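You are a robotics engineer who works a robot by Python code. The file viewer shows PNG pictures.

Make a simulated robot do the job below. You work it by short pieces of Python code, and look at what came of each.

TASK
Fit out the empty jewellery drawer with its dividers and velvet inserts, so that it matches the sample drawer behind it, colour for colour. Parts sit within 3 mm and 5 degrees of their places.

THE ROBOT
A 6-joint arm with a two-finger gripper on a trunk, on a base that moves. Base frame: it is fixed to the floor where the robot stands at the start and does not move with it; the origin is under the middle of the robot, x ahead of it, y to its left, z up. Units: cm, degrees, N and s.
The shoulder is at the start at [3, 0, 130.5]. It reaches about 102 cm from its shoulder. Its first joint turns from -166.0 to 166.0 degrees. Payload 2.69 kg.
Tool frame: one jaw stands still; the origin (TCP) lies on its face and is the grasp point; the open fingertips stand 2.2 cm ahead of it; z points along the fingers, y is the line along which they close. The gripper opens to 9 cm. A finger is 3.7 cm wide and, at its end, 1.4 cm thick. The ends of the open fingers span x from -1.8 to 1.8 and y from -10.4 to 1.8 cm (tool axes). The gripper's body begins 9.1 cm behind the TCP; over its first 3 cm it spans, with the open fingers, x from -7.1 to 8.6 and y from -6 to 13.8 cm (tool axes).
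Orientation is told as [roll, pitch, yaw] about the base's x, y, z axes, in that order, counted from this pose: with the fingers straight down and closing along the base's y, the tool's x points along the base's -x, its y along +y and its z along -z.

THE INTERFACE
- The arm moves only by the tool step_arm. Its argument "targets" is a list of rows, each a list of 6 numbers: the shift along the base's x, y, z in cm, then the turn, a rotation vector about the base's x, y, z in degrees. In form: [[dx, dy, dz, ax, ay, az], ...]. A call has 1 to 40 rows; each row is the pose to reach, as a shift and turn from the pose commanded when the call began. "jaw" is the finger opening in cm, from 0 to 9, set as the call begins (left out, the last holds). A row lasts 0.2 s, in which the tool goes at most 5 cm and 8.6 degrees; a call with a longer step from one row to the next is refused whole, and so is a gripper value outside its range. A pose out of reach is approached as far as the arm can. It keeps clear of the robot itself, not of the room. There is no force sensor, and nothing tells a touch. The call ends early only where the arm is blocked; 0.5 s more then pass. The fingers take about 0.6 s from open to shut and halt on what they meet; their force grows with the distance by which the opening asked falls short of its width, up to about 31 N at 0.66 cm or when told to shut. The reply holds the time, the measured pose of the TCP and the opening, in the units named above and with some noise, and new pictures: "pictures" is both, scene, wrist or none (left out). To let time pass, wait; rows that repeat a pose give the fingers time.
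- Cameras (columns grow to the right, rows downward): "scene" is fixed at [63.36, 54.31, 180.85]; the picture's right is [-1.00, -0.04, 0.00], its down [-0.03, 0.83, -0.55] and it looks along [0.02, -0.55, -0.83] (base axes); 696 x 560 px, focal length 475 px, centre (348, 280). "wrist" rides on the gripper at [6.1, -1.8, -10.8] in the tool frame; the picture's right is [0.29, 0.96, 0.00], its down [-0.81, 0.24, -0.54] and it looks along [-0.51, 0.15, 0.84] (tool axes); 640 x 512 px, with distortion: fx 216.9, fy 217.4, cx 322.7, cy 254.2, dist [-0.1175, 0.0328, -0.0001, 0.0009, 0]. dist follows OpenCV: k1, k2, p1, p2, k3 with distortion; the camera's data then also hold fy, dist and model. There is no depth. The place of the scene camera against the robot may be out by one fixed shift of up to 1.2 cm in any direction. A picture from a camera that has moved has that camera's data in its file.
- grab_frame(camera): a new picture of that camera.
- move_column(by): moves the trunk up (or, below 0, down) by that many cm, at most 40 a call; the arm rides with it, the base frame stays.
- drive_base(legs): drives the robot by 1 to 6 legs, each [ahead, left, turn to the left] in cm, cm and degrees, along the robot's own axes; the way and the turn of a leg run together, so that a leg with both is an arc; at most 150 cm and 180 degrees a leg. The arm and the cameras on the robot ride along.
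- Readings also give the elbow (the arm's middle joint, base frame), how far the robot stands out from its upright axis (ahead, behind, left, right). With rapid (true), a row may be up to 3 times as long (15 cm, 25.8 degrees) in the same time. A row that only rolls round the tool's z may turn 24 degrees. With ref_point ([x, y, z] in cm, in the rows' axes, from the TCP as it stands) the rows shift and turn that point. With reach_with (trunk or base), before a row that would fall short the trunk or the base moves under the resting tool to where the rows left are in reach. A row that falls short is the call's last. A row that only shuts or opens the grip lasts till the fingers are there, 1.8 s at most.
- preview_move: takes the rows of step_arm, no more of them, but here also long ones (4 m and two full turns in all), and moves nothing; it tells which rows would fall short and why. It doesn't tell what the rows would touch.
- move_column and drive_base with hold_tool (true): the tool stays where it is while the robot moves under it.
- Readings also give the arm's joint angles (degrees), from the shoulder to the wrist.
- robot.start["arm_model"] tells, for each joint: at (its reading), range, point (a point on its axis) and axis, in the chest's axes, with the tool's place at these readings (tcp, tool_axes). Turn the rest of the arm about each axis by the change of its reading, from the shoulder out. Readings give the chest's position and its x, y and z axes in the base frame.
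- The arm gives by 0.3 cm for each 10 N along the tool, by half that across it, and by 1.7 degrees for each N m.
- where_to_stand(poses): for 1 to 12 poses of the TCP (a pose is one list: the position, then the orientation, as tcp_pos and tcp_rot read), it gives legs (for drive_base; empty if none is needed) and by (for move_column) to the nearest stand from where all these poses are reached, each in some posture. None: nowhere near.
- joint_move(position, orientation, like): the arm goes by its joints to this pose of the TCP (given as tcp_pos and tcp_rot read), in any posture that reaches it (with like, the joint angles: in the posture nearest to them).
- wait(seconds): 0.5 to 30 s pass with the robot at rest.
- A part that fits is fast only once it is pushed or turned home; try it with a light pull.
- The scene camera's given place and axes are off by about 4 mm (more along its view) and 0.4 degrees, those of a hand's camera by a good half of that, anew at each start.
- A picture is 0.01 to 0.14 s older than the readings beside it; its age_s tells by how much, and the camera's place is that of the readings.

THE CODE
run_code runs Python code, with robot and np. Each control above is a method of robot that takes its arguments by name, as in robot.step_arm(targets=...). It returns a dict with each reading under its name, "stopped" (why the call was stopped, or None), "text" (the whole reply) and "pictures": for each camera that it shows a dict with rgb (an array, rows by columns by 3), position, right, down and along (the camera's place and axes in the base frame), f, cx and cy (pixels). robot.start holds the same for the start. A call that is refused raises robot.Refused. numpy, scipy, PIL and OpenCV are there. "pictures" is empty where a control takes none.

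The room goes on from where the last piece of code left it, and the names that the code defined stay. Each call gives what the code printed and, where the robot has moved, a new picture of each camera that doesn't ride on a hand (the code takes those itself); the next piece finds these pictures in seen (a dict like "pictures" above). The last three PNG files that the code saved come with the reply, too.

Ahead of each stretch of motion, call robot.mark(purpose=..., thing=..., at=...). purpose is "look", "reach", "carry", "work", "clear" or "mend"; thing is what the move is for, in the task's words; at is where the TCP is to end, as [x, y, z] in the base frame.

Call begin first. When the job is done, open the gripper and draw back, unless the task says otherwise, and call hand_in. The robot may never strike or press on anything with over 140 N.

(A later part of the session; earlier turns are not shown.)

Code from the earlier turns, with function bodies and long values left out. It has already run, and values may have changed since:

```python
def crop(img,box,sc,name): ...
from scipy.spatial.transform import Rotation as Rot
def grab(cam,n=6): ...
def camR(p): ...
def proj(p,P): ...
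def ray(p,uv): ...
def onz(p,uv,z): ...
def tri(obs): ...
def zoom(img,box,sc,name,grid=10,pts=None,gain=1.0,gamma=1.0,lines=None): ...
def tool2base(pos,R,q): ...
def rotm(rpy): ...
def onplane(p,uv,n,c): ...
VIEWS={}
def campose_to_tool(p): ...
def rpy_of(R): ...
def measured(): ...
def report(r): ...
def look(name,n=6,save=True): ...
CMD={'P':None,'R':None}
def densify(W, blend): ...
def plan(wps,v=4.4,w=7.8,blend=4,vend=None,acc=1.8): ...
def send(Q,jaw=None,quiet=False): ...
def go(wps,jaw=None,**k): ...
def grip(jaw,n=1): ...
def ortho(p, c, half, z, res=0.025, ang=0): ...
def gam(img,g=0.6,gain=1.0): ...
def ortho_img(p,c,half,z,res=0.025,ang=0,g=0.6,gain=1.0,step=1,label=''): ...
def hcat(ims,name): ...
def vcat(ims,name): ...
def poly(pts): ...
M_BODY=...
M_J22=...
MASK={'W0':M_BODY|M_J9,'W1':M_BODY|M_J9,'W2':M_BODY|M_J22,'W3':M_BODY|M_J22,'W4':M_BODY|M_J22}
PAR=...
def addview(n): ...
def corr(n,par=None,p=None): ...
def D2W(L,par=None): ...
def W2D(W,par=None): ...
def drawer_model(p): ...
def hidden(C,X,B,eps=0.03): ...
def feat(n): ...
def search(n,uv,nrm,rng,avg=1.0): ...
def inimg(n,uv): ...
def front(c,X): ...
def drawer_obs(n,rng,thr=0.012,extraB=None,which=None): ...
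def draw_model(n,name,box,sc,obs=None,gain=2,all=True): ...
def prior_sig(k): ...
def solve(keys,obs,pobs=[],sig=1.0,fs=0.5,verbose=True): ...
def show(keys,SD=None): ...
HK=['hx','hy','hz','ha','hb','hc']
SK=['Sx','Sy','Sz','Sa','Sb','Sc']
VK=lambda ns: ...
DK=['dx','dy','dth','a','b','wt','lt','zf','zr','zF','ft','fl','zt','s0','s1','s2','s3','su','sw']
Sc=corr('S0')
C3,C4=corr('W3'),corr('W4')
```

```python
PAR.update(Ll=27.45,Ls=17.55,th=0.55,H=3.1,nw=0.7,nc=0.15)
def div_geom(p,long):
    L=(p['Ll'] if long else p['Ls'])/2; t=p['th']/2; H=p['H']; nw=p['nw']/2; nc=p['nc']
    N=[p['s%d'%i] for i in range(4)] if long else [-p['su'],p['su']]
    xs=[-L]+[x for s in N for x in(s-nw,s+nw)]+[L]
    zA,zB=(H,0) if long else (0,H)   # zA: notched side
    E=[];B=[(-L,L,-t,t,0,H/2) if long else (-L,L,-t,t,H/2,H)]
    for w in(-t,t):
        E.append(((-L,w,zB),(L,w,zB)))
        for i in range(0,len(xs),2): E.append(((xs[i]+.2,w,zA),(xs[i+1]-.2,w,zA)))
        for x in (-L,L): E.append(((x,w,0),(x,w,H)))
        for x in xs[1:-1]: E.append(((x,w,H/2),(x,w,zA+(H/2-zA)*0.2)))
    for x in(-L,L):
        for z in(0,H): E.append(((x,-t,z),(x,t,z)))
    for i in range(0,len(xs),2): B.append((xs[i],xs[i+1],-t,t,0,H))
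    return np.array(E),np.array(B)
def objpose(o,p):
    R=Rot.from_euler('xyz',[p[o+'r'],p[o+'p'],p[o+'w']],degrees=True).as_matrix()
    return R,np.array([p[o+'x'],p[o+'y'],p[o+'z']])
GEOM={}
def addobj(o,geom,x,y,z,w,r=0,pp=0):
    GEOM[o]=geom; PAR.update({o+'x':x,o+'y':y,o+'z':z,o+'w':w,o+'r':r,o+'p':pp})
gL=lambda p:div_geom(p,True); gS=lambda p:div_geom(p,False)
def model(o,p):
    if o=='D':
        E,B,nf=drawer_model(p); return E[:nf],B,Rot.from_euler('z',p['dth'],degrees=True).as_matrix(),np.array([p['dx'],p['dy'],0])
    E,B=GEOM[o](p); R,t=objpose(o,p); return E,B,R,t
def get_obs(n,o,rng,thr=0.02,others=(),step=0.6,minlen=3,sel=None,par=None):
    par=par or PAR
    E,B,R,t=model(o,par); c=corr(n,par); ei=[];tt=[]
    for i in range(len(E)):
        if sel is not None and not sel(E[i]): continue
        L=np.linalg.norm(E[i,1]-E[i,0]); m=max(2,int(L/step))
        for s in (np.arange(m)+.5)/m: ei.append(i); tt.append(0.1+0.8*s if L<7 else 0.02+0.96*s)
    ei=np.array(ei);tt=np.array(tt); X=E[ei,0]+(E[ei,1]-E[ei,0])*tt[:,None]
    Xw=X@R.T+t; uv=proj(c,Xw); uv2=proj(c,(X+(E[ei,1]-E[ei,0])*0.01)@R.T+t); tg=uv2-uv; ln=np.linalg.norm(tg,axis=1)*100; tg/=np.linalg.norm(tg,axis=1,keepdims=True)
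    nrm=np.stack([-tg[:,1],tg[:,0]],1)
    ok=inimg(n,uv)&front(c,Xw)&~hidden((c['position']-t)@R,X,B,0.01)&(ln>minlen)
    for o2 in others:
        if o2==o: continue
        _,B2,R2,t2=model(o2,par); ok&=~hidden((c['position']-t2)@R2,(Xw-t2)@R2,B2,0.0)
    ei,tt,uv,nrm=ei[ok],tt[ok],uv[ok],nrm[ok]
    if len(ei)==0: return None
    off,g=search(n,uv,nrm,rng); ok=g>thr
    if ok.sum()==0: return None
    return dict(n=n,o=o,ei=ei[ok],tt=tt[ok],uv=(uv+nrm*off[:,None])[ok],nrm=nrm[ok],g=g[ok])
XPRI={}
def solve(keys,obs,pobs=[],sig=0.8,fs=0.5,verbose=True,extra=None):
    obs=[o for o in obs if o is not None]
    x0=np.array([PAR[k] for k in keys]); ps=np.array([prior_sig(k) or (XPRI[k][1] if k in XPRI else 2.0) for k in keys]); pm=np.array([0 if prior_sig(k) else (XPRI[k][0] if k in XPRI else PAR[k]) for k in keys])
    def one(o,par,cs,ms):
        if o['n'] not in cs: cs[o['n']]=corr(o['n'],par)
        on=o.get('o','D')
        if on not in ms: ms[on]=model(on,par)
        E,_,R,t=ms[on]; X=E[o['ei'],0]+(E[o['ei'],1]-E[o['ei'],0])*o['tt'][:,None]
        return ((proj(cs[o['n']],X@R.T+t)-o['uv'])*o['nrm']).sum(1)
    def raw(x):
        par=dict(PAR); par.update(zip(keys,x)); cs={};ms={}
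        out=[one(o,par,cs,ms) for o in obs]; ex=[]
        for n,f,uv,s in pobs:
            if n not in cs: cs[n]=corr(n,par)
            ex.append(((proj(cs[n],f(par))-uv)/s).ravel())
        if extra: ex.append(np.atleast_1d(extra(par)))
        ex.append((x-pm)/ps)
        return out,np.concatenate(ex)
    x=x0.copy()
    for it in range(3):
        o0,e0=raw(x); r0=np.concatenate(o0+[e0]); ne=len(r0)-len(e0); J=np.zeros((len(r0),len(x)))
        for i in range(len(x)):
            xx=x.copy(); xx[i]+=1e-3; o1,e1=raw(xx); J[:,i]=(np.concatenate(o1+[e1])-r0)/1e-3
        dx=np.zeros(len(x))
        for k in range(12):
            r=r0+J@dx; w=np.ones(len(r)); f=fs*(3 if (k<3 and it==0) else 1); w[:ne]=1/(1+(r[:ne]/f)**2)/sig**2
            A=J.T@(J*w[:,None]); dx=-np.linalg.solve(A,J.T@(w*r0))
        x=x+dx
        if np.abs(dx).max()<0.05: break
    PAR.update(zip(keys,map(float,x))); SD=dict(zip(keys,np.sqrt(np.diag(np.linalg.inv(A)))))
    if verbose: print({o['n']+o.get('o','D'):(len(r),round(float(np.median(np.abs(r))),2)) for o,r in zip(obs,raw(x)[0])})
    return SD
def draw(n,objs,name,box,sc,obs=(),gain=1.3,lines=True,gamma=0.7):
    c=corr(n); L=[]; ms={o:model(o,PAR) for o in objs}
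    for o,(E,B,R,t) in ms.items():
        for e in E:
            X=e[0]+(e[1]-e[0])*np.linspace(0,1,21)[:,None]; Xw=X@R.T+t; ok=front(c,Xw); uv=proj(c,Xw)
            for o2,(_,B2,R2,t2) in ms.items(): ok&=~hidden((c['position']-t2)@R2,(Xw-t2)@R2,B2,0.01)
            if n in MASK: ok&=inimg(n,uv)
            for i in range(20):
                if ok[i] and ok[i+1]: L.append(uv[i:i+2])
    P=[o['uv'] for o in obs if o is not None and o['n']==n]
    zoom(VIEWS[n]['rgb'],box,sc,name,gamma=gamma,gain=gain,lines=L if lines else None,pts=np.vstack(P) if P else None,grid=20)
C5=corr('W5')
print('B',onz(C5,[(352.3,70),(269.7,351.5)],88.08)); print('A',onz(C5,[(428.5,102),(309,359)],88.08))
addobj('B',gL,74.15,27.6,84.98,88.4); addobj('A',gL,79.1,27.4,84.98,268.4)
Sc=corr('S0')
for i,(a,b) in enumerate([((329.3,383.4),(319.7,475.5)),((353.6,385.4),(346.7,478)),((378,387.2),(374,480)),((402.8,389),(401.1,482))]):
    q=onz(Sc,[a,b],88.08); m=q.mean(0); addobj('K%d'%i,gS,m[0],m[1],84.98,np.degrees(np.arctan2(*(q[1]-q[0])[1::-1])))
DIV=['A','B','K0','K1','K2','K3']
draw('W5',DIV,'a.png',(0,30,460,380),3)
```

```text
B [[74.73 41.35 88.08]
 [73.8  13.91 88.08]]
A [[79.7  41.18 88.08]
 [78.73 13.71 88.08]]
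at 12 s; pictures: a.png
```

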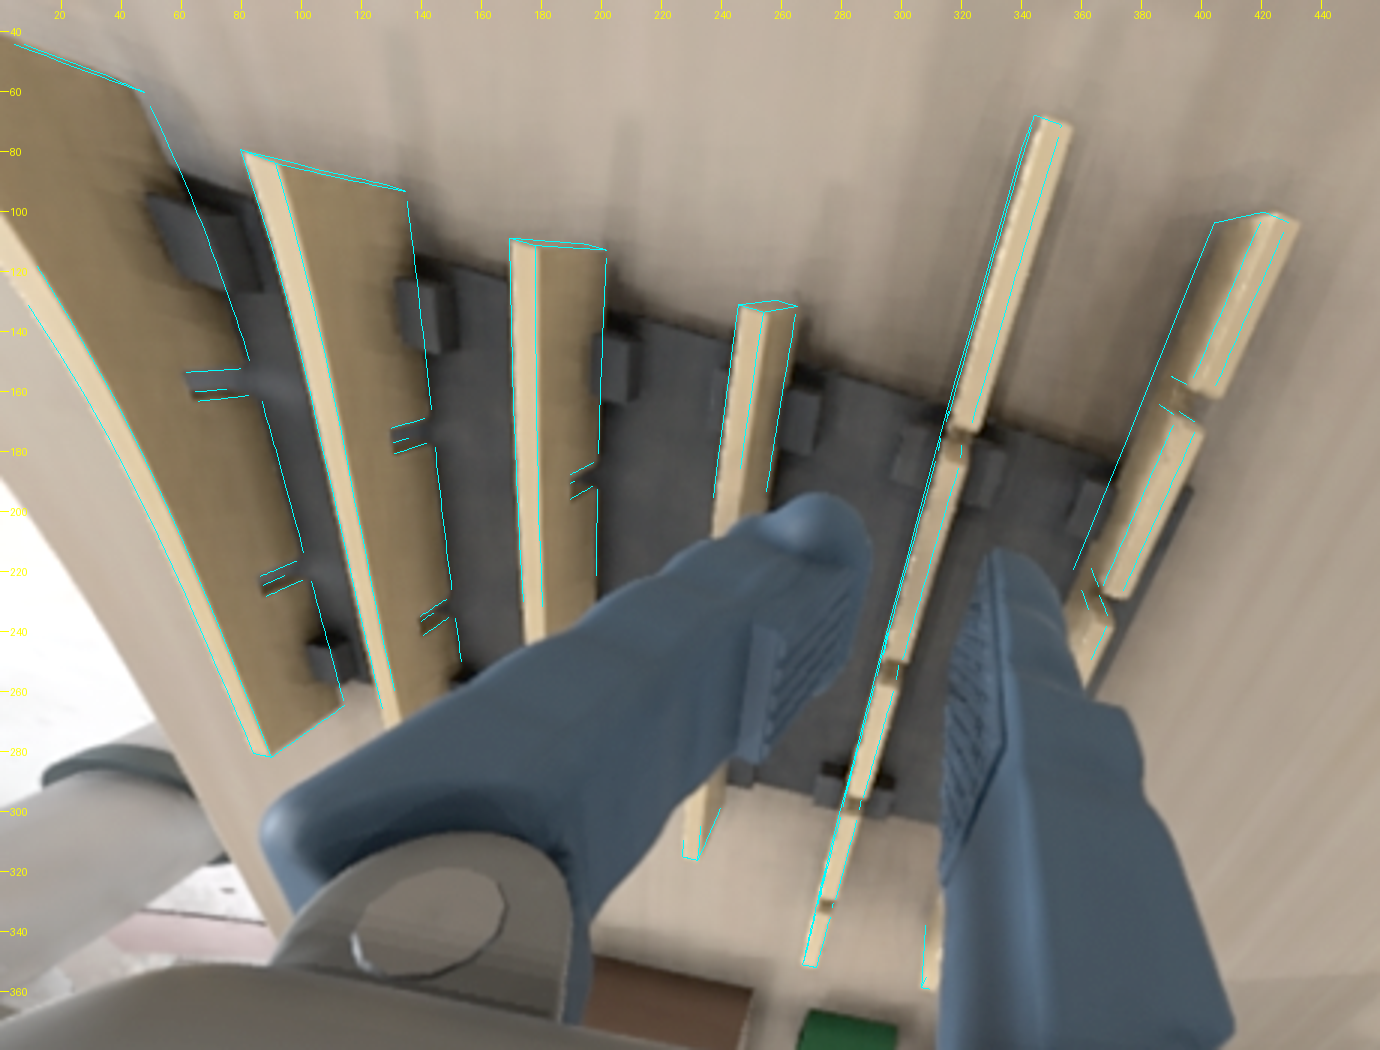

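```python
PAR.update(Bx=74.26,By=27.63,Bw=88.06,Ax=79.21,Ay=27.45,Aw=268.0)
ns=['W1','W2','W3','W4','W5']
OK=lambda o,ks='xyw':[o+k for k in ks]
def tie(par): return [(par[o+'z']-par['Bz'])/0.01 for o in DIV if o!='B']
for rng in (2.0,1.3):
    obs=[get_obs(n,'D',1.3,thr=0.012) for n in ns[:4]+['S0']]
    dobs=[get_obs(n,o,rng,thr=0.04,others=DIV) for n in ['W2','W3','W4','W5','S0'] for o in DIV]
    SD=solve(DK+HK+SK+VK(ns)+[k for o in DIV for k in OK(o,'xyzw')]+['Ll','Ls','th','H','nw'],obs+dobs,extra=tie,verbose=False)
show(list(SD),SD)
draw('W5',DIV,'a.png',(0,30,460,380),3,dobs)
C5=corr('W5'); print(C5['toolP'],rpy_of(C5['toolR']))
ortho_img(C5,(74.5,33),(7,9),85.9,res=0.02,gain=2).save('b.png')
```

```text
dx=60.944(0.10) dy=-8.917(0.09) dth=-1.993(0.12) a=8.856(0.02) b=13.827(0.03) wt=0.886(0.01) lt=0.374(0.01) zf=85.385(0.23) zr=88.986(0.23) zF=89.394(0.23) ft=1.536(0.01) fl=15.586(0.05) zt=84.559(0.24) s0=-9.718(0.03) s1=-4.489(0.03) s2=0.802(0.03) s3=7.306(0.02) su=2.930(0.01) sw=0.679(0.02) hx=0.484(0.12) hy=0.191(0.12) hz=-0.077(0.22) ha=-0.003(0.06) hb=0.017(0.05) hc=0.021(0.12) Sx=0.158(0.31) Sy=0.386(0.24) Sz=-0.831(0.31) Sa=-0.221(0.11) Sb=-0.048(0.17) Sc=0.143(0.12) W1_x=0.028(0.06) W1_y=-0.021(0.06) W1_z=-0.041(0.06) W1_a=0.051(0.06) W1_b=0.026(0.07) W1_c=-0.087(0.06) W2_x=-0.088(0.05) W2_y=0.025(0.05) W2_z=0.059(0.04) W2_a=0.016(0.06) W2_b=-0.032(0.07) W2_c=0.014(0.04) W3_x=0.034(0.04) W3_y=-0.009(0.04) W3_z=0.035(0.04) W3_a=-0.035(0.06) W3_b=0.016(0.07) W3_c=-0.020(0.05) W4_x=0.030(0.05) W4_y=0.015(0.05) W4_z=-0.011(0.04) W4_a=0.035(0.06) W4_b=-0.002(0.07) W4_c=0.058(0.05) W5_x=-0.005(0.06) W5_y=-0.013(0.06) W5_z=-0.036(0.05) W5_a=-0.022(0.07) W5_b=0.055(0.07) W5_c=0.030(0.06) Ax=79.219(0.12) Ay=27.382(0.12) Az=85.142(0.23) Aw=267.942(0.13) Bx=74.239(0.12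) By=27.557(0.13) Bz=85.143(0.23) Bw=87.929(0.12) K0x=69.253(0.13) K0y=27.733(0.13) K0z=85.143(0.23) K0w=87.948(0.14) K1x=64.274(0.13) K1y=27.917(0.14) K1z=85.141(0.23) K1w=87.901(0.15) K2x=59.311(0.14) K2y=28.096(0.14) K2z=85.145(0.23) K2w=87.919(0.16) K3x=54.328(0.15) K3y=28.265(0.15) K3z=85.143(0.23) K3w=87.889(0.17) Ll=27.515(0.07) Ls=17.545(0.05) th=0.615(0.01) H=2.931(0.02) nw=0.701(0.02)
[75.3  31.57 92.43] [ -0.05   0.03 -91.54]
at 12 s; pictures: a.png, b.png
```

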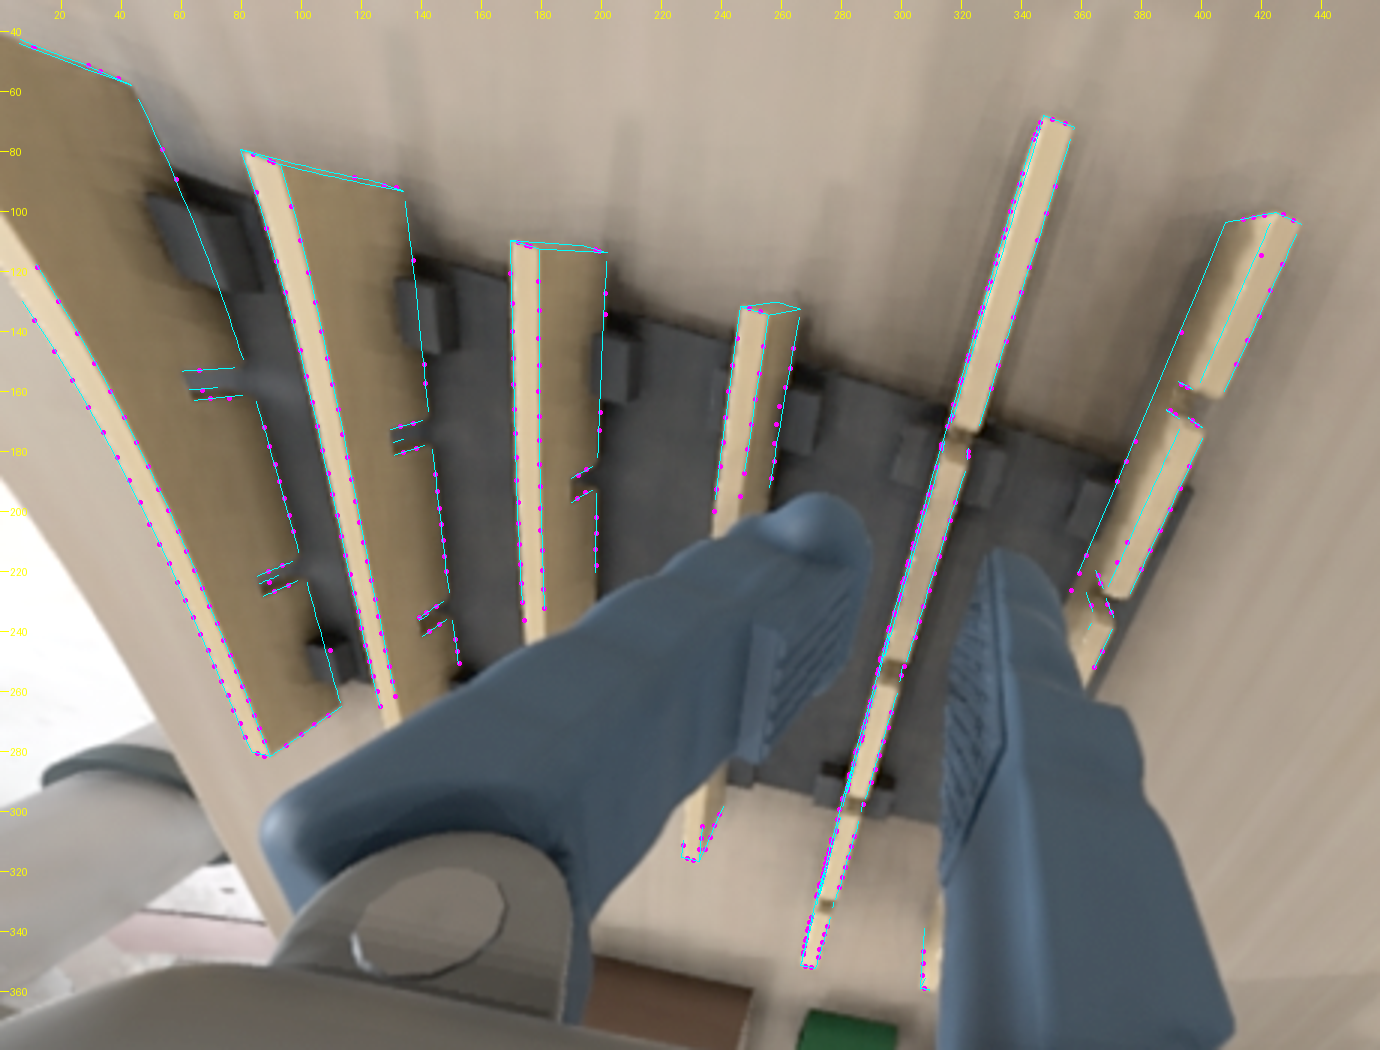

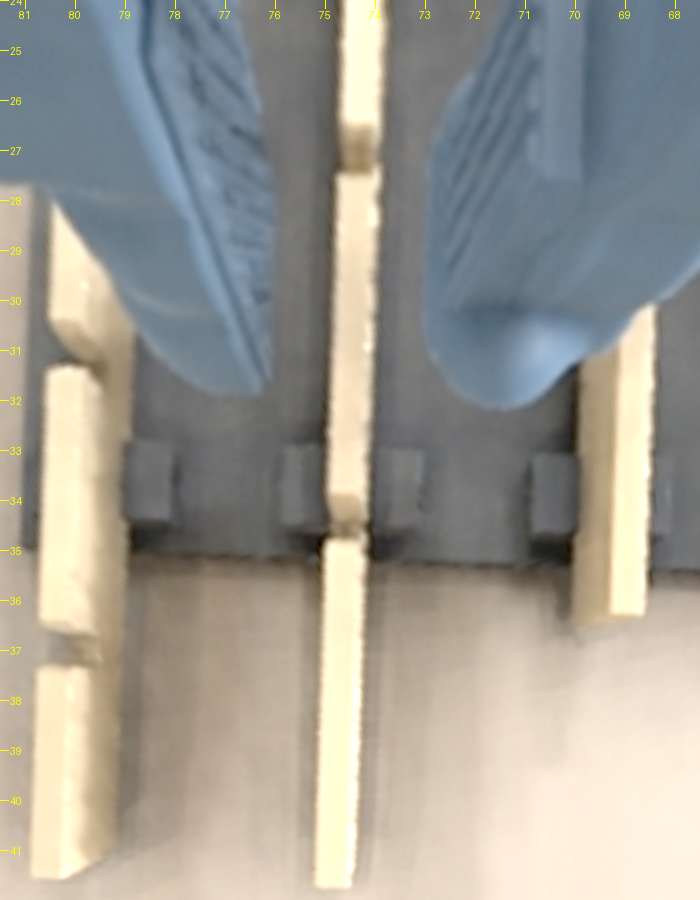

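```python
robot.mark(purpose='reach',thing='long divider',at=[74.55,31.2,88.5])
r=go([(74.8,31.05,90.3,-92.2),(74.6,31.05,88.3,-92.2)],blend=1,v=2.0)
look('W6',6,save=False); MASK['W6']=M_BODY|M_J22; addview('W6')
for rng in (3,1.5):
    o6=[get_obs('W6',o,rng,thr=0.04,others=DIV) for o in DIV]
    SD=solve(VK(['W6']),o6)
show(list(SD))
C=corr('W6'); print(C['toolP'],rpy_of(C['toolR']))
def in_tool(n,o):
    C=corr(n); R,t=objpose(o,PAR); return (t-C['toolP'])@C['toolR'], C['toolR'].T@R
print(*in_tool('W6','B'))
draw('W6',DIV,'a.png',(0,0,640,400),2,o6)
zoom(VIEWS['W6']['rgb'],(240,150,400,380),5,'b.png',gamma=0.6,gain=1.3)
```

```text
t 12.9 n 3 cmd [ 74.6   31.05  88.3    0.     0.   -92.2 ] | tcp [74.51, 30.99, 88.42] [-0.3, 0.1, -92.0] | cam-cmd [-0.2   0.03  0.03 -0.09 -0.02  0.13] grip 2.19 trunk [-37.4, 16.6]
{'W6A': (43, 0.17), 'W6B': (111, 0.41), 'W6K0': (51, 0.26), 'W6K1': (42, 0.2), 'W6K2': (66, 0.21), 'W6K3': (43, 0.22)}
{'W6A': (44, 0.2), 'W6B': (124, 0.28), 'W6K0': (53, 0.32), 'W6K1': (43, 0.3), 'W6K2': (70, 0.23), 'W6K3': (41, 0.25)}
W6_x=0.130 W6_y=-0.100 W6_z=0.068 W6_a=0.055 W6_b=-0.004 W6_c=0.037
[74.53 30.98 88.4 ] [ -0.09   0.04 -92.03]
[-3.43 -0.17  3.25] [[ 1.  0.  0.]
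 [ 0. -1. -0.]
 [ 0.  0. -1.]]
at 13 s; pictures: scene, a.png, b.png
```

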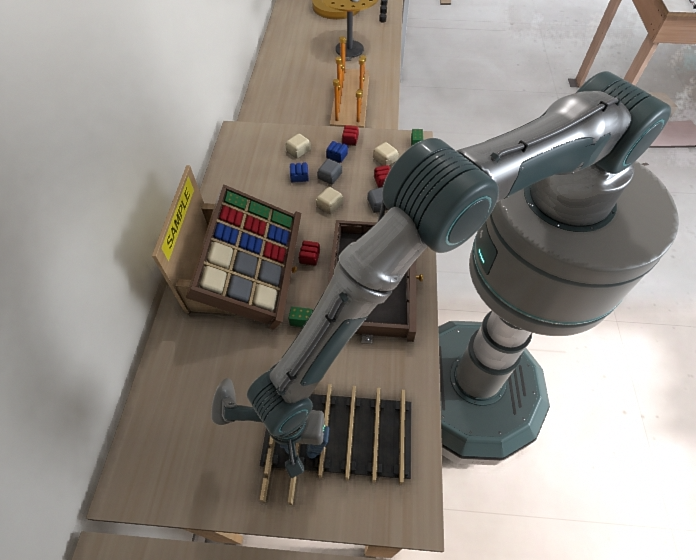

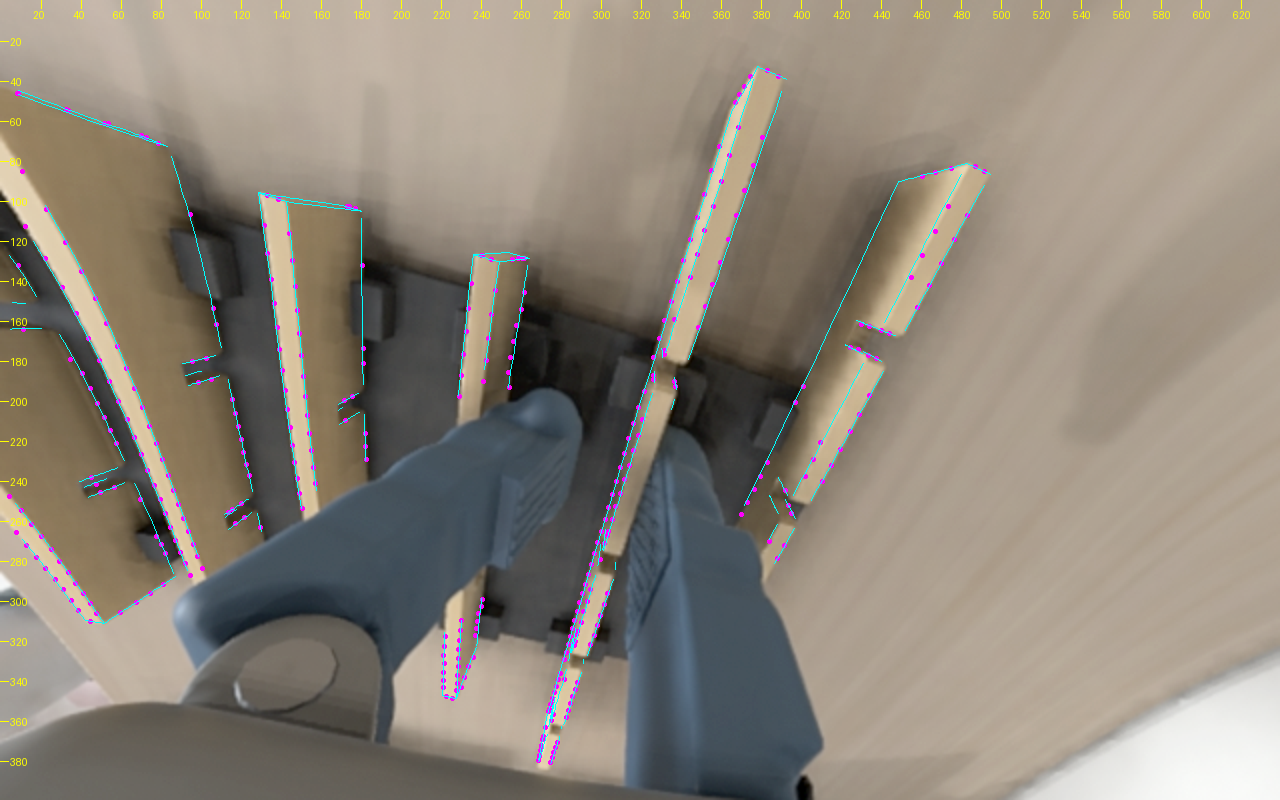

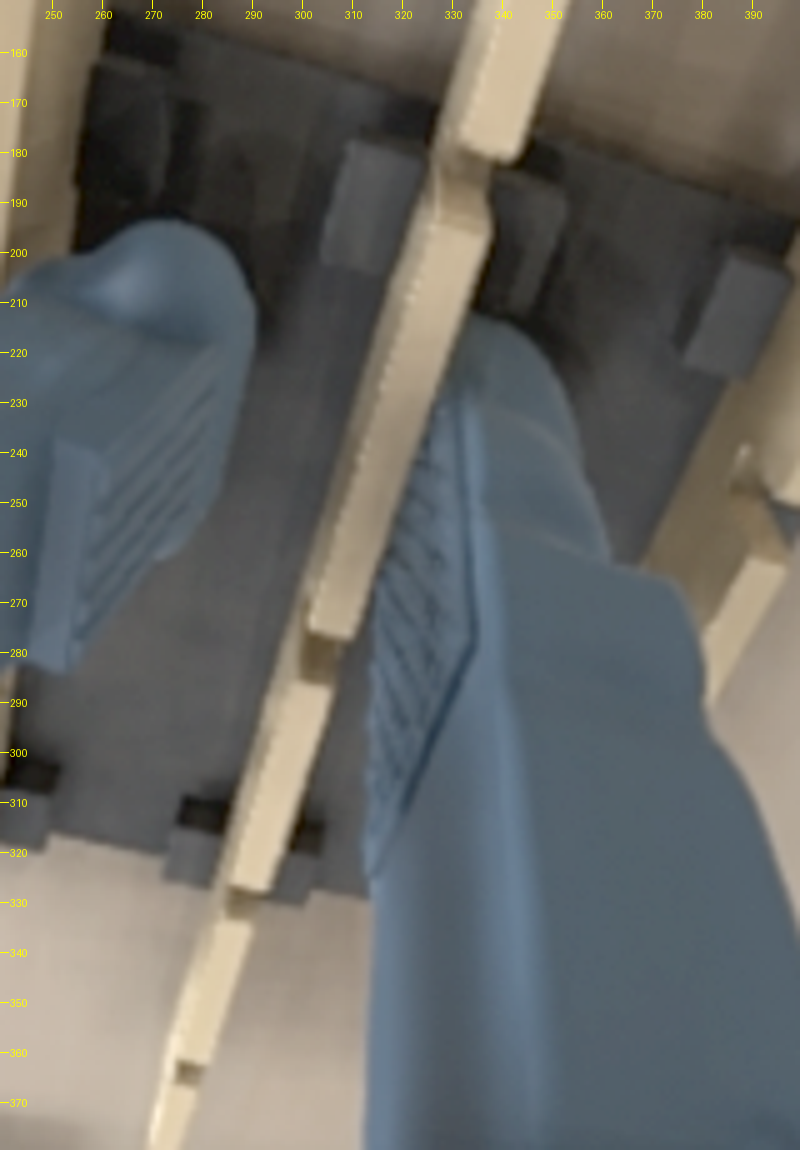

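```python
r=grip(0)
look('W7',6,save=False)
zoom(VIEWS['W7']['rgb'],(200,10,440,400),3,'b.png',gamma=0.6,gain=1.3)
```

```text
t 13.6 n 1 cmd [ 74.6   31.05  88.3    0.     0.   -92.2 ] | tcp [74.6, 31.19, 88.48] [-0.3, 0.1, -92.0] | cam-cmd [-0.16  0.02  0.18 -0.16 -0.11  0.1 ] grip 0.61 trunk [-37.4, 16.6]
at 14 s; pictures: scene, b.png
```

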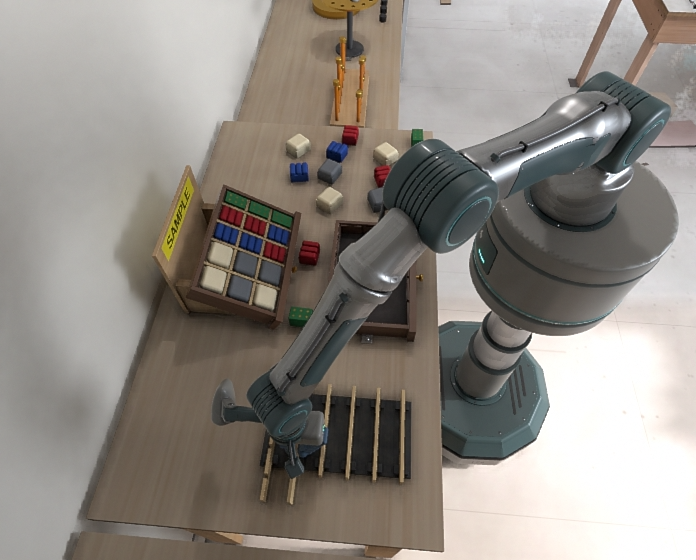

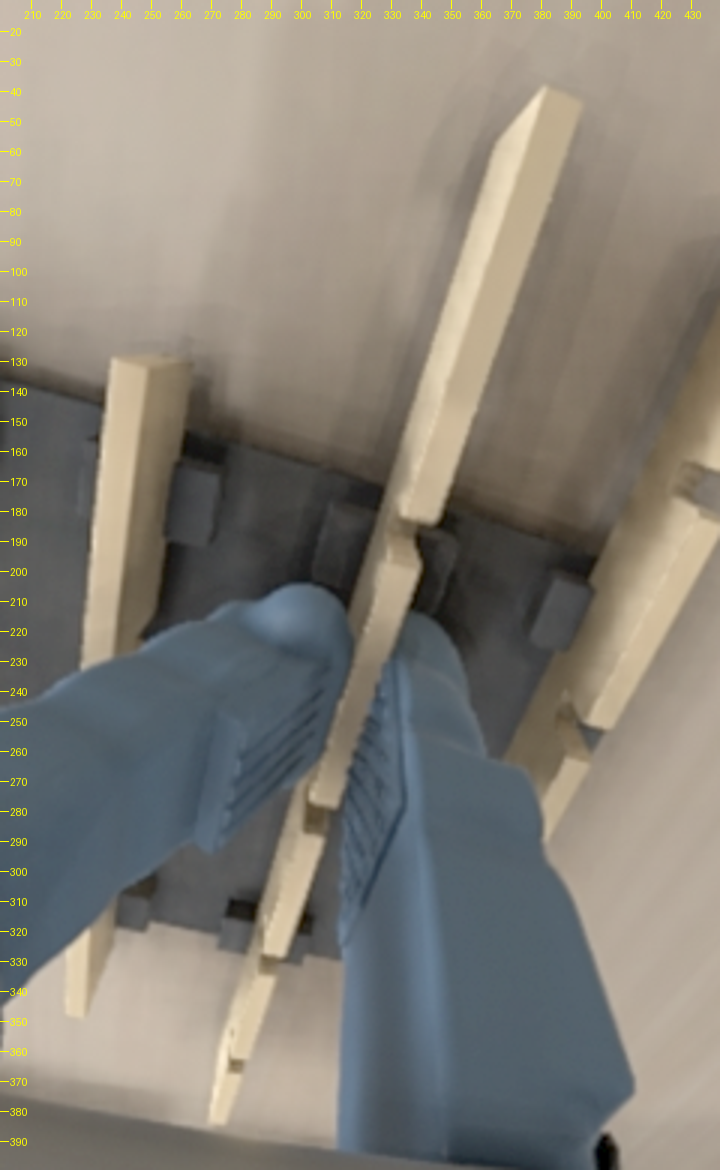

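```python
M_J06=poly([(83,300),(200,240),(280,205),(302,200),(315,208),(319,228),(308,262),(275,298),(250,300),(200,345),(190,370),(90,350)])
M_BODY2=poly([(0,365),(40,348),(88,347),(110,315),(150,302),(185,310),(197,330),(200,368),(310,388),(311,300),(316,266),(335,211),(345,210),(360,235),(364,260),(381,264),(387,295),(415,368),(408,400),(440,415),(483,512),(0,512)])|poly([(510,512),(515,470),(535,440),(560,438),(640,480),(640,512)])
MASK['W7']=M_BODY2|M_J06; addview('W7')
for rng in (3,1.5):
    o7=[get_obs('W7',o,rng,thr=0.04,others=DIV) for o in DIV if o!='B']
    SD=solve(VK(['W7']),o7)
C=corr('W7'); print(C['toolP'],rpy_of(C['toolR']))
addobj('Bh',gL,PAR['Bx']+.05,PAR['By']-0.1,PAR['Bz']-0.1,PAR['Bw'])
for rng in (4,2.5,1.5,1.2):
    oh=[get_obs('W7','Bh',rng,thr=0.03,step=0.3)]
    SD=solve(OK('Bh','xyzwrp'),oh)
show(list(SD),SD); show(OK('B','xyzwrp'))
t,R=in_tool('W7','Bh'); print(t,Rot.from_matrix(R@np.diag([1,-1,-1])).as_rotvec(degrees=True))
draw('W7',['Bh'],'a.png',(300,20,420,210),6,oh);draw('W7',['Bh'],'b.png',(240,200,360,390),6,oh)
```

```text
{'W7A': (41, 0.22), 'W7K0': (50, 0.22), 'W7K1': (47, 0.25), 'W7K2': (63, 0.16), 'W7K3': (37, 0.19)}
{'W7A': (41, 0.2), 'W7K0': (52, 0.22), 'W7K1': (48, 0.22), 'W7K2': (68, 0.24), 'W7K3': (41, 0.24)}
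[74.53 31.07 88.42] [ -0.12  -0.04 -92.02]
{'W7Bh': (253, 0.2)}
{'W7Bh': (232, 0.18)}
{'W7Bh': (224, 0.19)}
{'W7Bh': (220, 0.19)}
Bhx=74.239(0.01) Bhy=27.565(0.02) Bhz=85.052(0.07) Bhw=87.874(0.04) Bhr=2.702(0.20) Bhp=0.063(0.37)
Bx=74.239 By=27.557 Bz=85.143 Bw=87.929 Br=0.000 Bp=0.000
[-3.51 -0.16  3.37] [ 2.58 -0.02  0.1 ]
at 14 s; pictures: a.png, b.png
```

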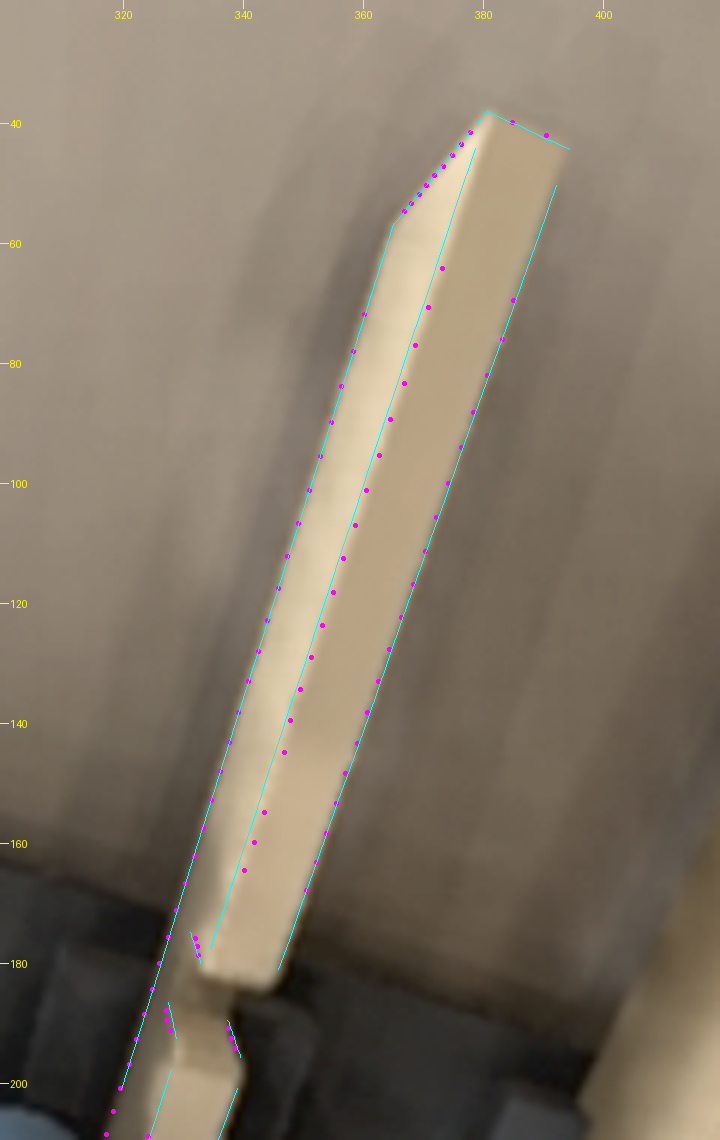

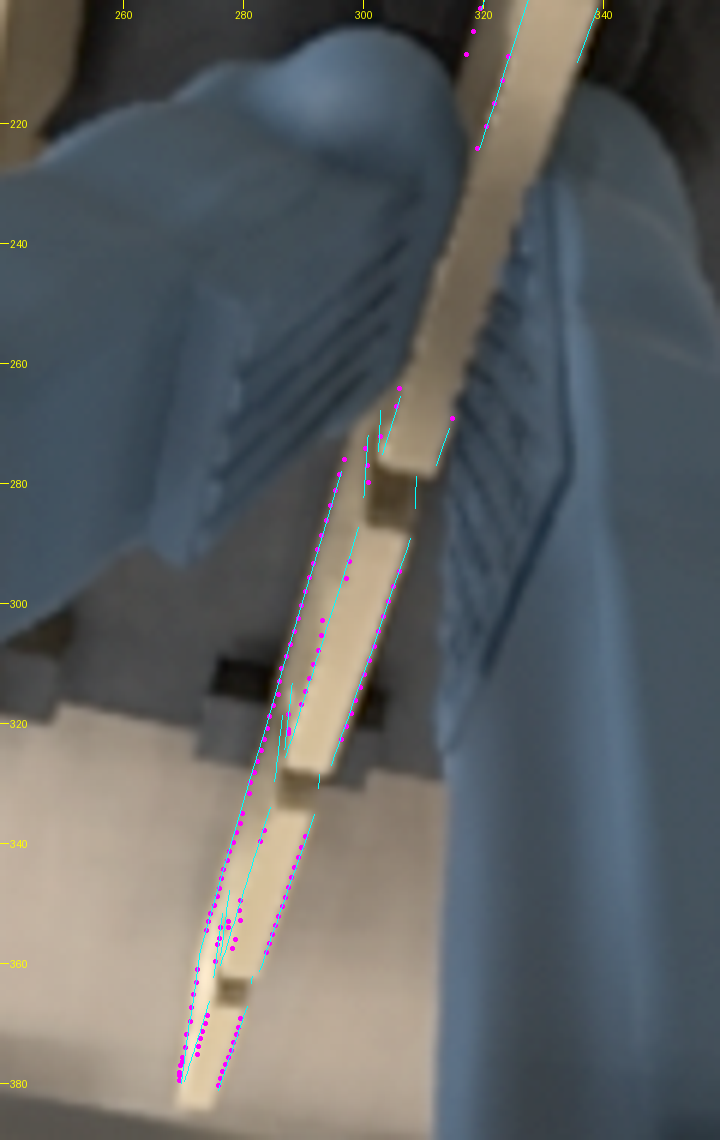

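```python
T=D2W([2.93+0.13,3.51,93.0])[0]; print(T)
robot.mark(purpose='carry',thing='long divider',at=[float(T[0]),float(T[1]),88.8])
r=go([(74.6,31.05,94.5,-92.2),(T[0]+0.6,T[1]+2,94.5,-92.1),(T[0]+0.1,T[1]-0.1,92.9,-92.1)],blend=[3.2,2])
look('W8',8); MASK['W8']=M_BODY2|M_J06; addview('W8')
```

```text
[64.12 -5.52 93.  ]
t 16.6 n 12 cmd [ 64.22  -5.62  92.9    0.     0.   -92.1 ] | tcp [64.09, -5.27, 92.67] [-0.3, 0.1, -92.0] | cam-cmd [-0.18  0.13 -0.09 -0.08 -0.09 -0.01] grip 0.61 trunk [-37.4, 16.6]
at 17 s; pictures: scene, w_W8.png
```

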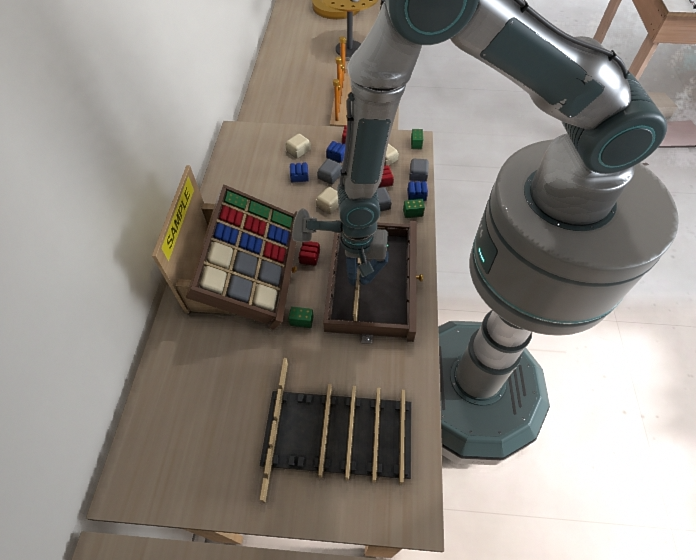

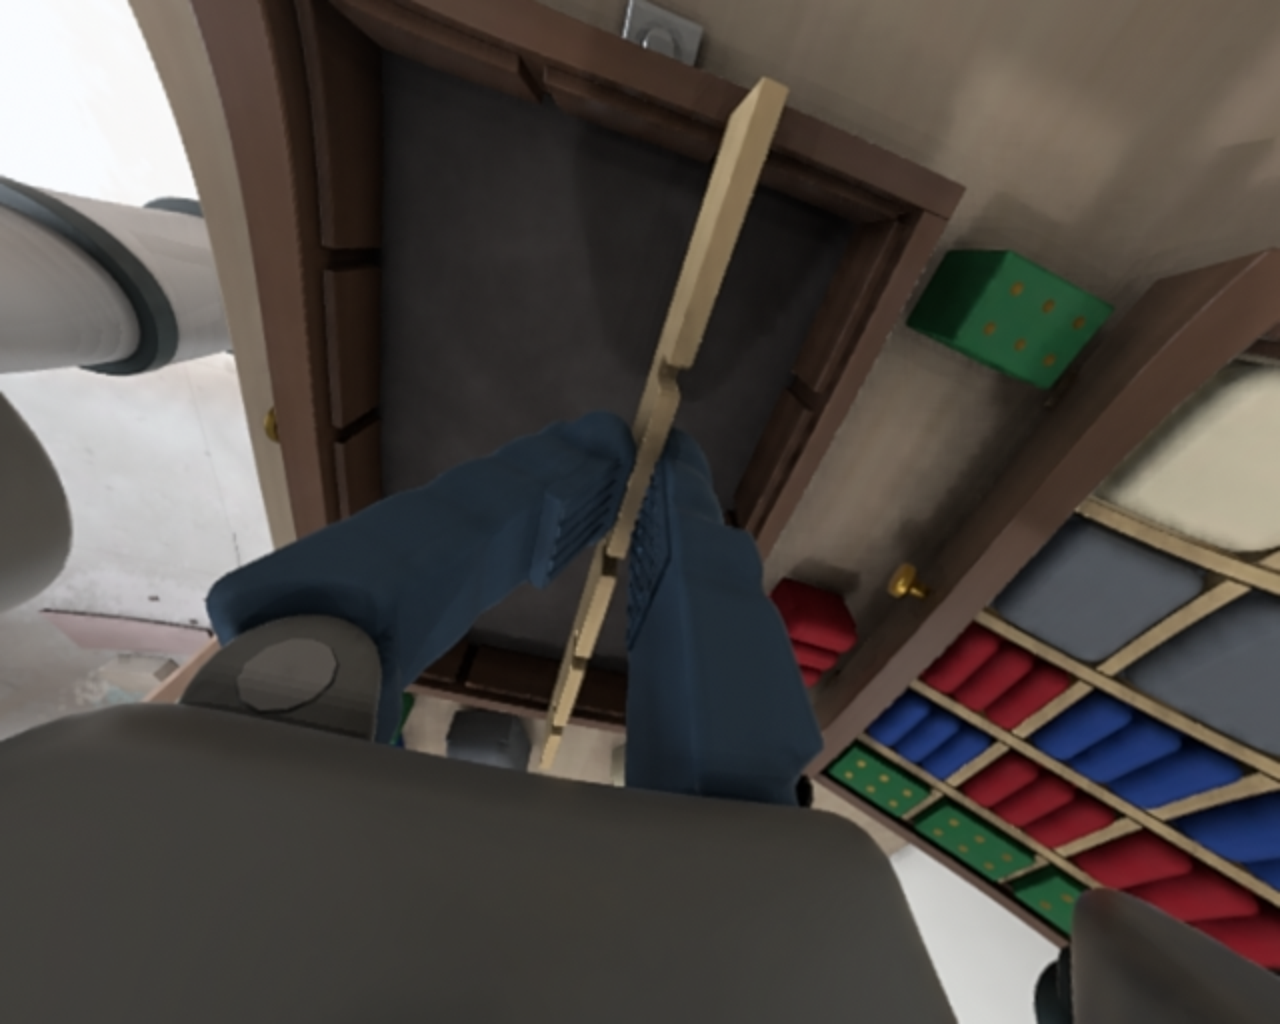

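```python
def set_from_tool(o,n,t,R):
    C=corr(n); Rw=C['toolR']@R; tw=C['toolP']+C['toolR']@t; e=Rot.from_matrix(Rw).as_euler('xyz',degrees=True)
    PAR.update({o+'x':tw[0],o+'y':tw[1],o+'z':tw[2],o+'r':e[0],o+'p':e[1],o+'w':e[2]})
def tool_str(n,o):
    t,R=in_tool(n,o); F=np.diag([1,-1,-1]) if R[0,0]>0 else np.diag([-1,1,-1]); return 'in tool: %s rot %s'%(t,Rot.from_matrix(R@F).as_rotvec(degrees=True))
# W7: divider still resting on the rack
XPRI['Bhz']=(PAR['Bz'],0.02); XPRI['Bhp']=(0,0.05)
for rng in (1.5,1.2):
    oh=[get_obs('W7','Bh',rng,thr=0.03,step=0.3)]; SD=solve(OK('Bh','xyzwrp'),oh)
show(list(SD),SD); print(tool_str('W7','Bh')); t7,R7=in_tool('W7','Bh'); XPRI.clear()
addobj('Bg',gL,0,0,0,0); set_from_tool('Bg','W8',t7,R7)
for rng in (3,1.5,1.2):
    o8=[get_obs('W8','D',rng,thr=0.012,others=['Bg'])]; SD=solve(VK(['W8']),o8)
show(list(SD),SD)
set_from_tool('Bg','W8',t7,R7)
draw('W8',['Bg','D'],'a.png',(120,0,500,400),3,o8,gain=2,gamma=0.6)
for rng in (2,1.2):
    oh=[get_obs('W8','Bg',rng,thr=0.03,step=0.3)]; SD=solve(OK('Bg','xyzwrp'),oh)
show(list(SD),SD); print(tool_str('W8','Bg'))
def ends(o,L,z=0):
    R,t=objpose(o,PAR); return W2D(np.array([[-L/2,0,z],[L/2,0,z]])@R.T+t)
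print(ends('Bg',PAR['Ll']),ends('Bg',PAR['Ll'],PAR['H']))
d=np.stack([VIEWS['W7']['rgb'][...,0],VIEWS['W8']['rgb'][...,0],VIEWS['W8']['rgb'][...,0]],-1)
zoom(d,(240,20,420,400),3,'b.png')
```

```text
{'W7Bh': (224, 0.19)}
{'W7Bh': (220, 0.18)}
Bhx=74.233(0.01) Bhy=27.544(0.01) Bhz=85.137(0.02) Bhw=87.878(0.03) Bhr=2.566(0.19) Bhp=0.004(0.05)
in tool: [-3.53 -0.16  3.28] rot [2.44 0.04 0.1 ]
{'W8D': (268, 0.23)}
{'W8D': (293, 0.17)}
{'W8D': (291, 0.16)}
W8_x=-0.000(0.01) W8_y=0.163(0.01) W8_z=-0.008(0.01) W8_a=0.094(0.04) W8_b=0.046(0.07) W8_c=0.051(0.03)
{'W8Bg': (234, 0.17)}
{'W8Bg': (225, 0.15)}
Bgx=63.764(0.01) Bgy=-8.793(0.02) Bgz=89.259(0.08) Bgw=87.883(0.05) Bgr=3.138(0.19) Bgp=-0.700(0.43)
in tool: [-3.48 -0.15  3.54] rot [3.01 0.7  0.04]
[[  2.78 -13.53  89.09]
 [  2.84  13.98  89.43]] [[  2.94 -13.57  92.02]
 [  3.    13.94  92.35]]
at 17 s; pictures: a.png, b.png
```

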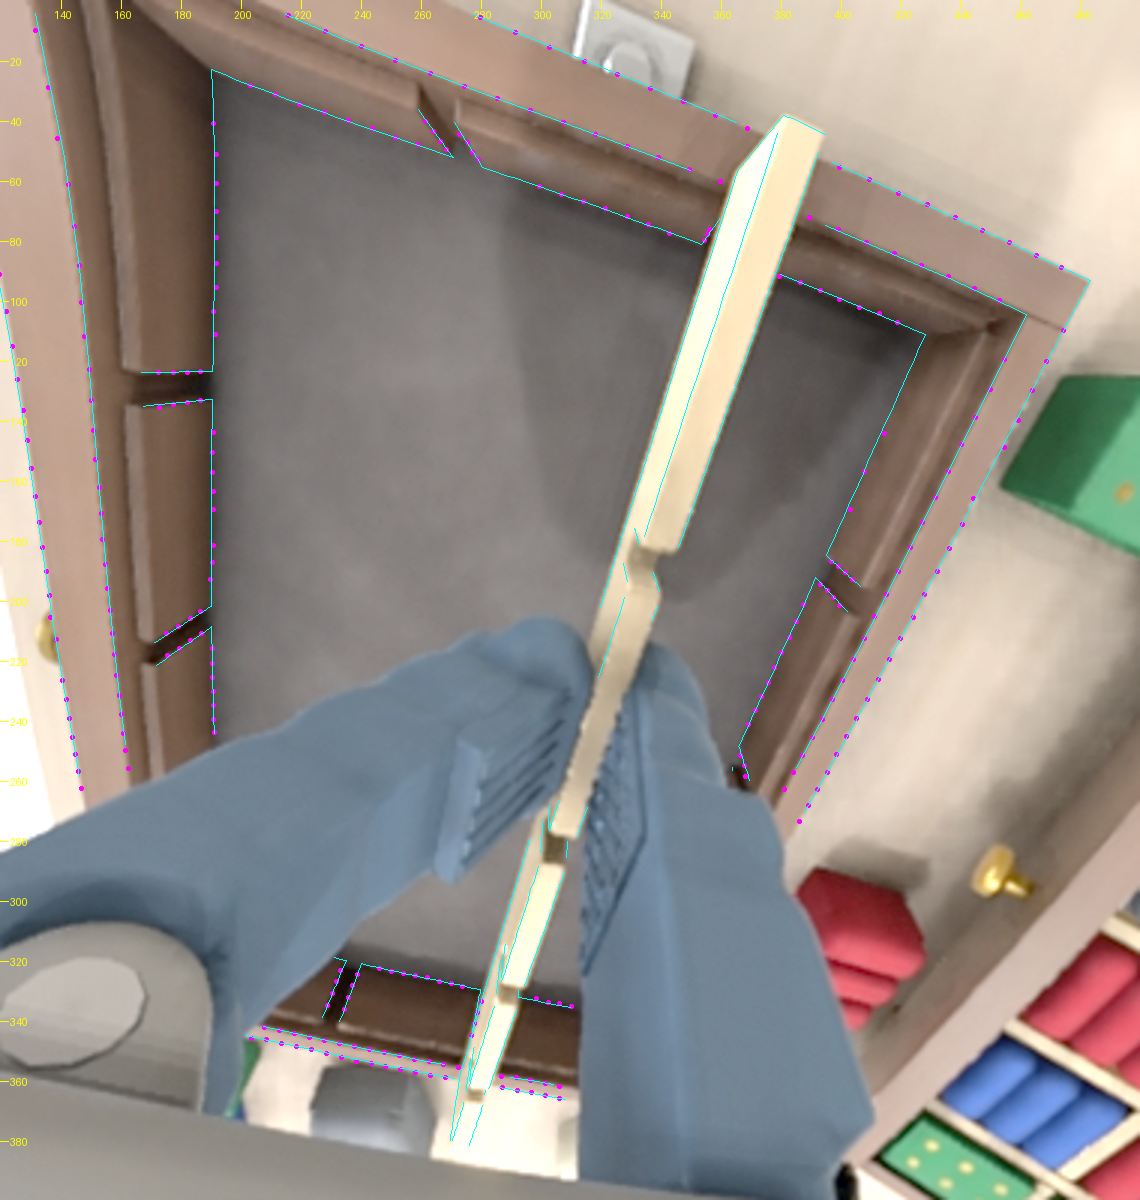

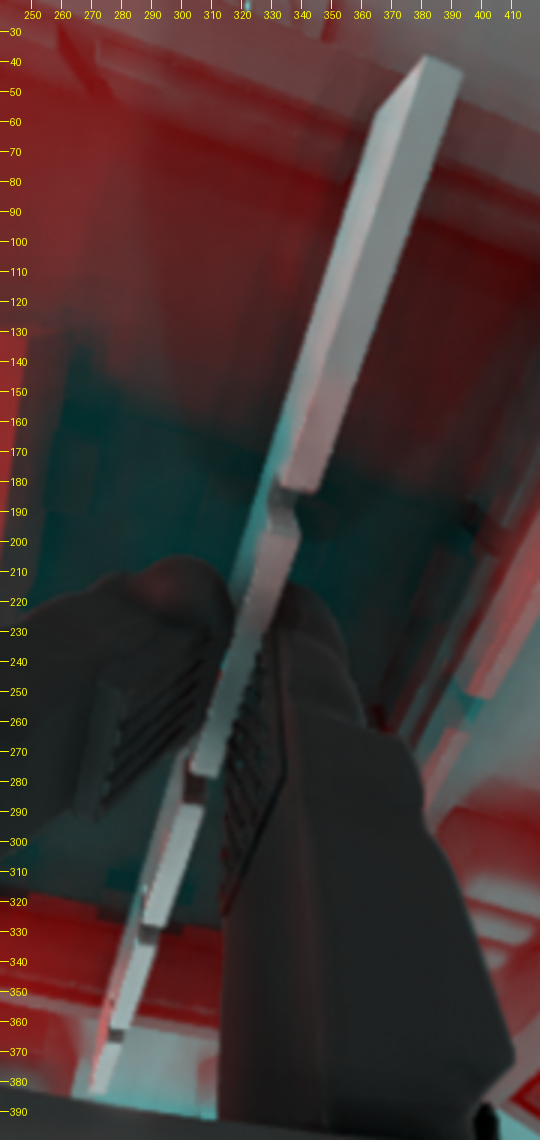

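```python
def dpose(u,v,z,w):
    return Rot.from_euler('z',PAR['dth']+w,degrees=True).as_matrix(),D2W([u,v,z])[0]
def cmd_for(n,tin,Rin,Ro,to):
    # command pose that brings the held thing (tin,Rin in tool) to (Ro,to), from view n taken at the present command
    C=corr(n); Rt=Ro@Rin.T; Pt=to-Rt@tin
    Rn=Rt@C['toolR'].T@rotm(CMD['rpy']); rp=rpy_of(Rn); rp[2]+=360*np.round((CMD['rpy'][2]-rp[2])/360)
    return np.r_[CMD['P']+Pt-C['toolP'],rp]
def relook(n,mask,tin,Rin,geom,L,fixed=('D',),rngs=(3,1.5,1.2),nfr=6,o='held'):
    look(n,nfr,save=False); MASK[n]=mask; addview(n); addobj(o,geom,0,0,0,0)
    for rng in rngs:
        set_from_tool(o,n,tin,Rin)
        ob=[get_obs(n,f,rng,thr=0.012 if f=='D' else 0.04,others=list(fixed)+[o]) for f in fixed]; SD=solve(VK([n]),ob,verbose=(rng==rngs[-1]))
    set_from_tool(o,n,tin,Rin); C=corr(n)
    oh=get_obs(n,o,2.0,thr=0.03,step=0.3,others=fixed)
    E,_,R,t=model(o,PAR); X=E[oh['ei'],0]+(E[oh['ei'],1]-E[oh['ei'],0])*oh['tt'][:,None]; rr=((proj(C,X@R.T+t)-oh['uv'])*oh['nrm']).sum(1)
    print(n,'tool',C['toolP'],rpy_of(C['toolR']),'held resid',round(float(np.median(abs(rr))),2),len(rr))
    if L: print(' bottom ends',ends(o,L).ravel(),' top ends',ends(o,L,PAR['H']).ravel())
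    OBS[n]=ob
    return ob+[oh]
OBS={}
set_from_tool('Bg','W8',t7,R7); print(ends('Bg',PAR['Ll']).ravel())
q=cmd_for('W8',t7,R7,*dpose(PAR['su'],0,89.15,90)); print(q)
r=go([q],v=1.5)
ob=relook('W9',M_BODY2|M_J06,t7,R7,gL,PAR['Ll'])
draw('W9',['held','D'],'a.png',(320,20,420,120),8,ob,gain=2,gamma=0.6,lines=False)
draw('W9',['held','D'],'b.png',(240,310,320,390),10,[],gain=2,gamma=0.6,lines=True)
```

```text
[  2.76 -13.59  89.51   2.84  13.92  89.53]
[ 64.19  -5.78  92.54   2.57  -0.04 -91.93]
t 17.9 n 1 cmd [ 64.19  -5.78  92.54   2.57  -0.04 -91.93] | tcp [63.95, -5.34, 92.43] [2.4, 0.1, -92.0] | cam-cmd [-0.14  0.31 -0.02 -0.01  0.1  -0.17] grip 0.61 trunk [-37.4, 16.6]
{'W9D': (283, 0.19)}
W9 tool [64.01 -5.4  92.51] [  2.53   0.11 -92.  ] held resid 0.14 236
 bottom ends [  2.9  -13.67  89.18   2.94  13.85  89.26]  top ends [  2.89 -13.67  92.11   2.94  13.84  92.19]
at 18 s; pictures: scene, a.png, b.png
```

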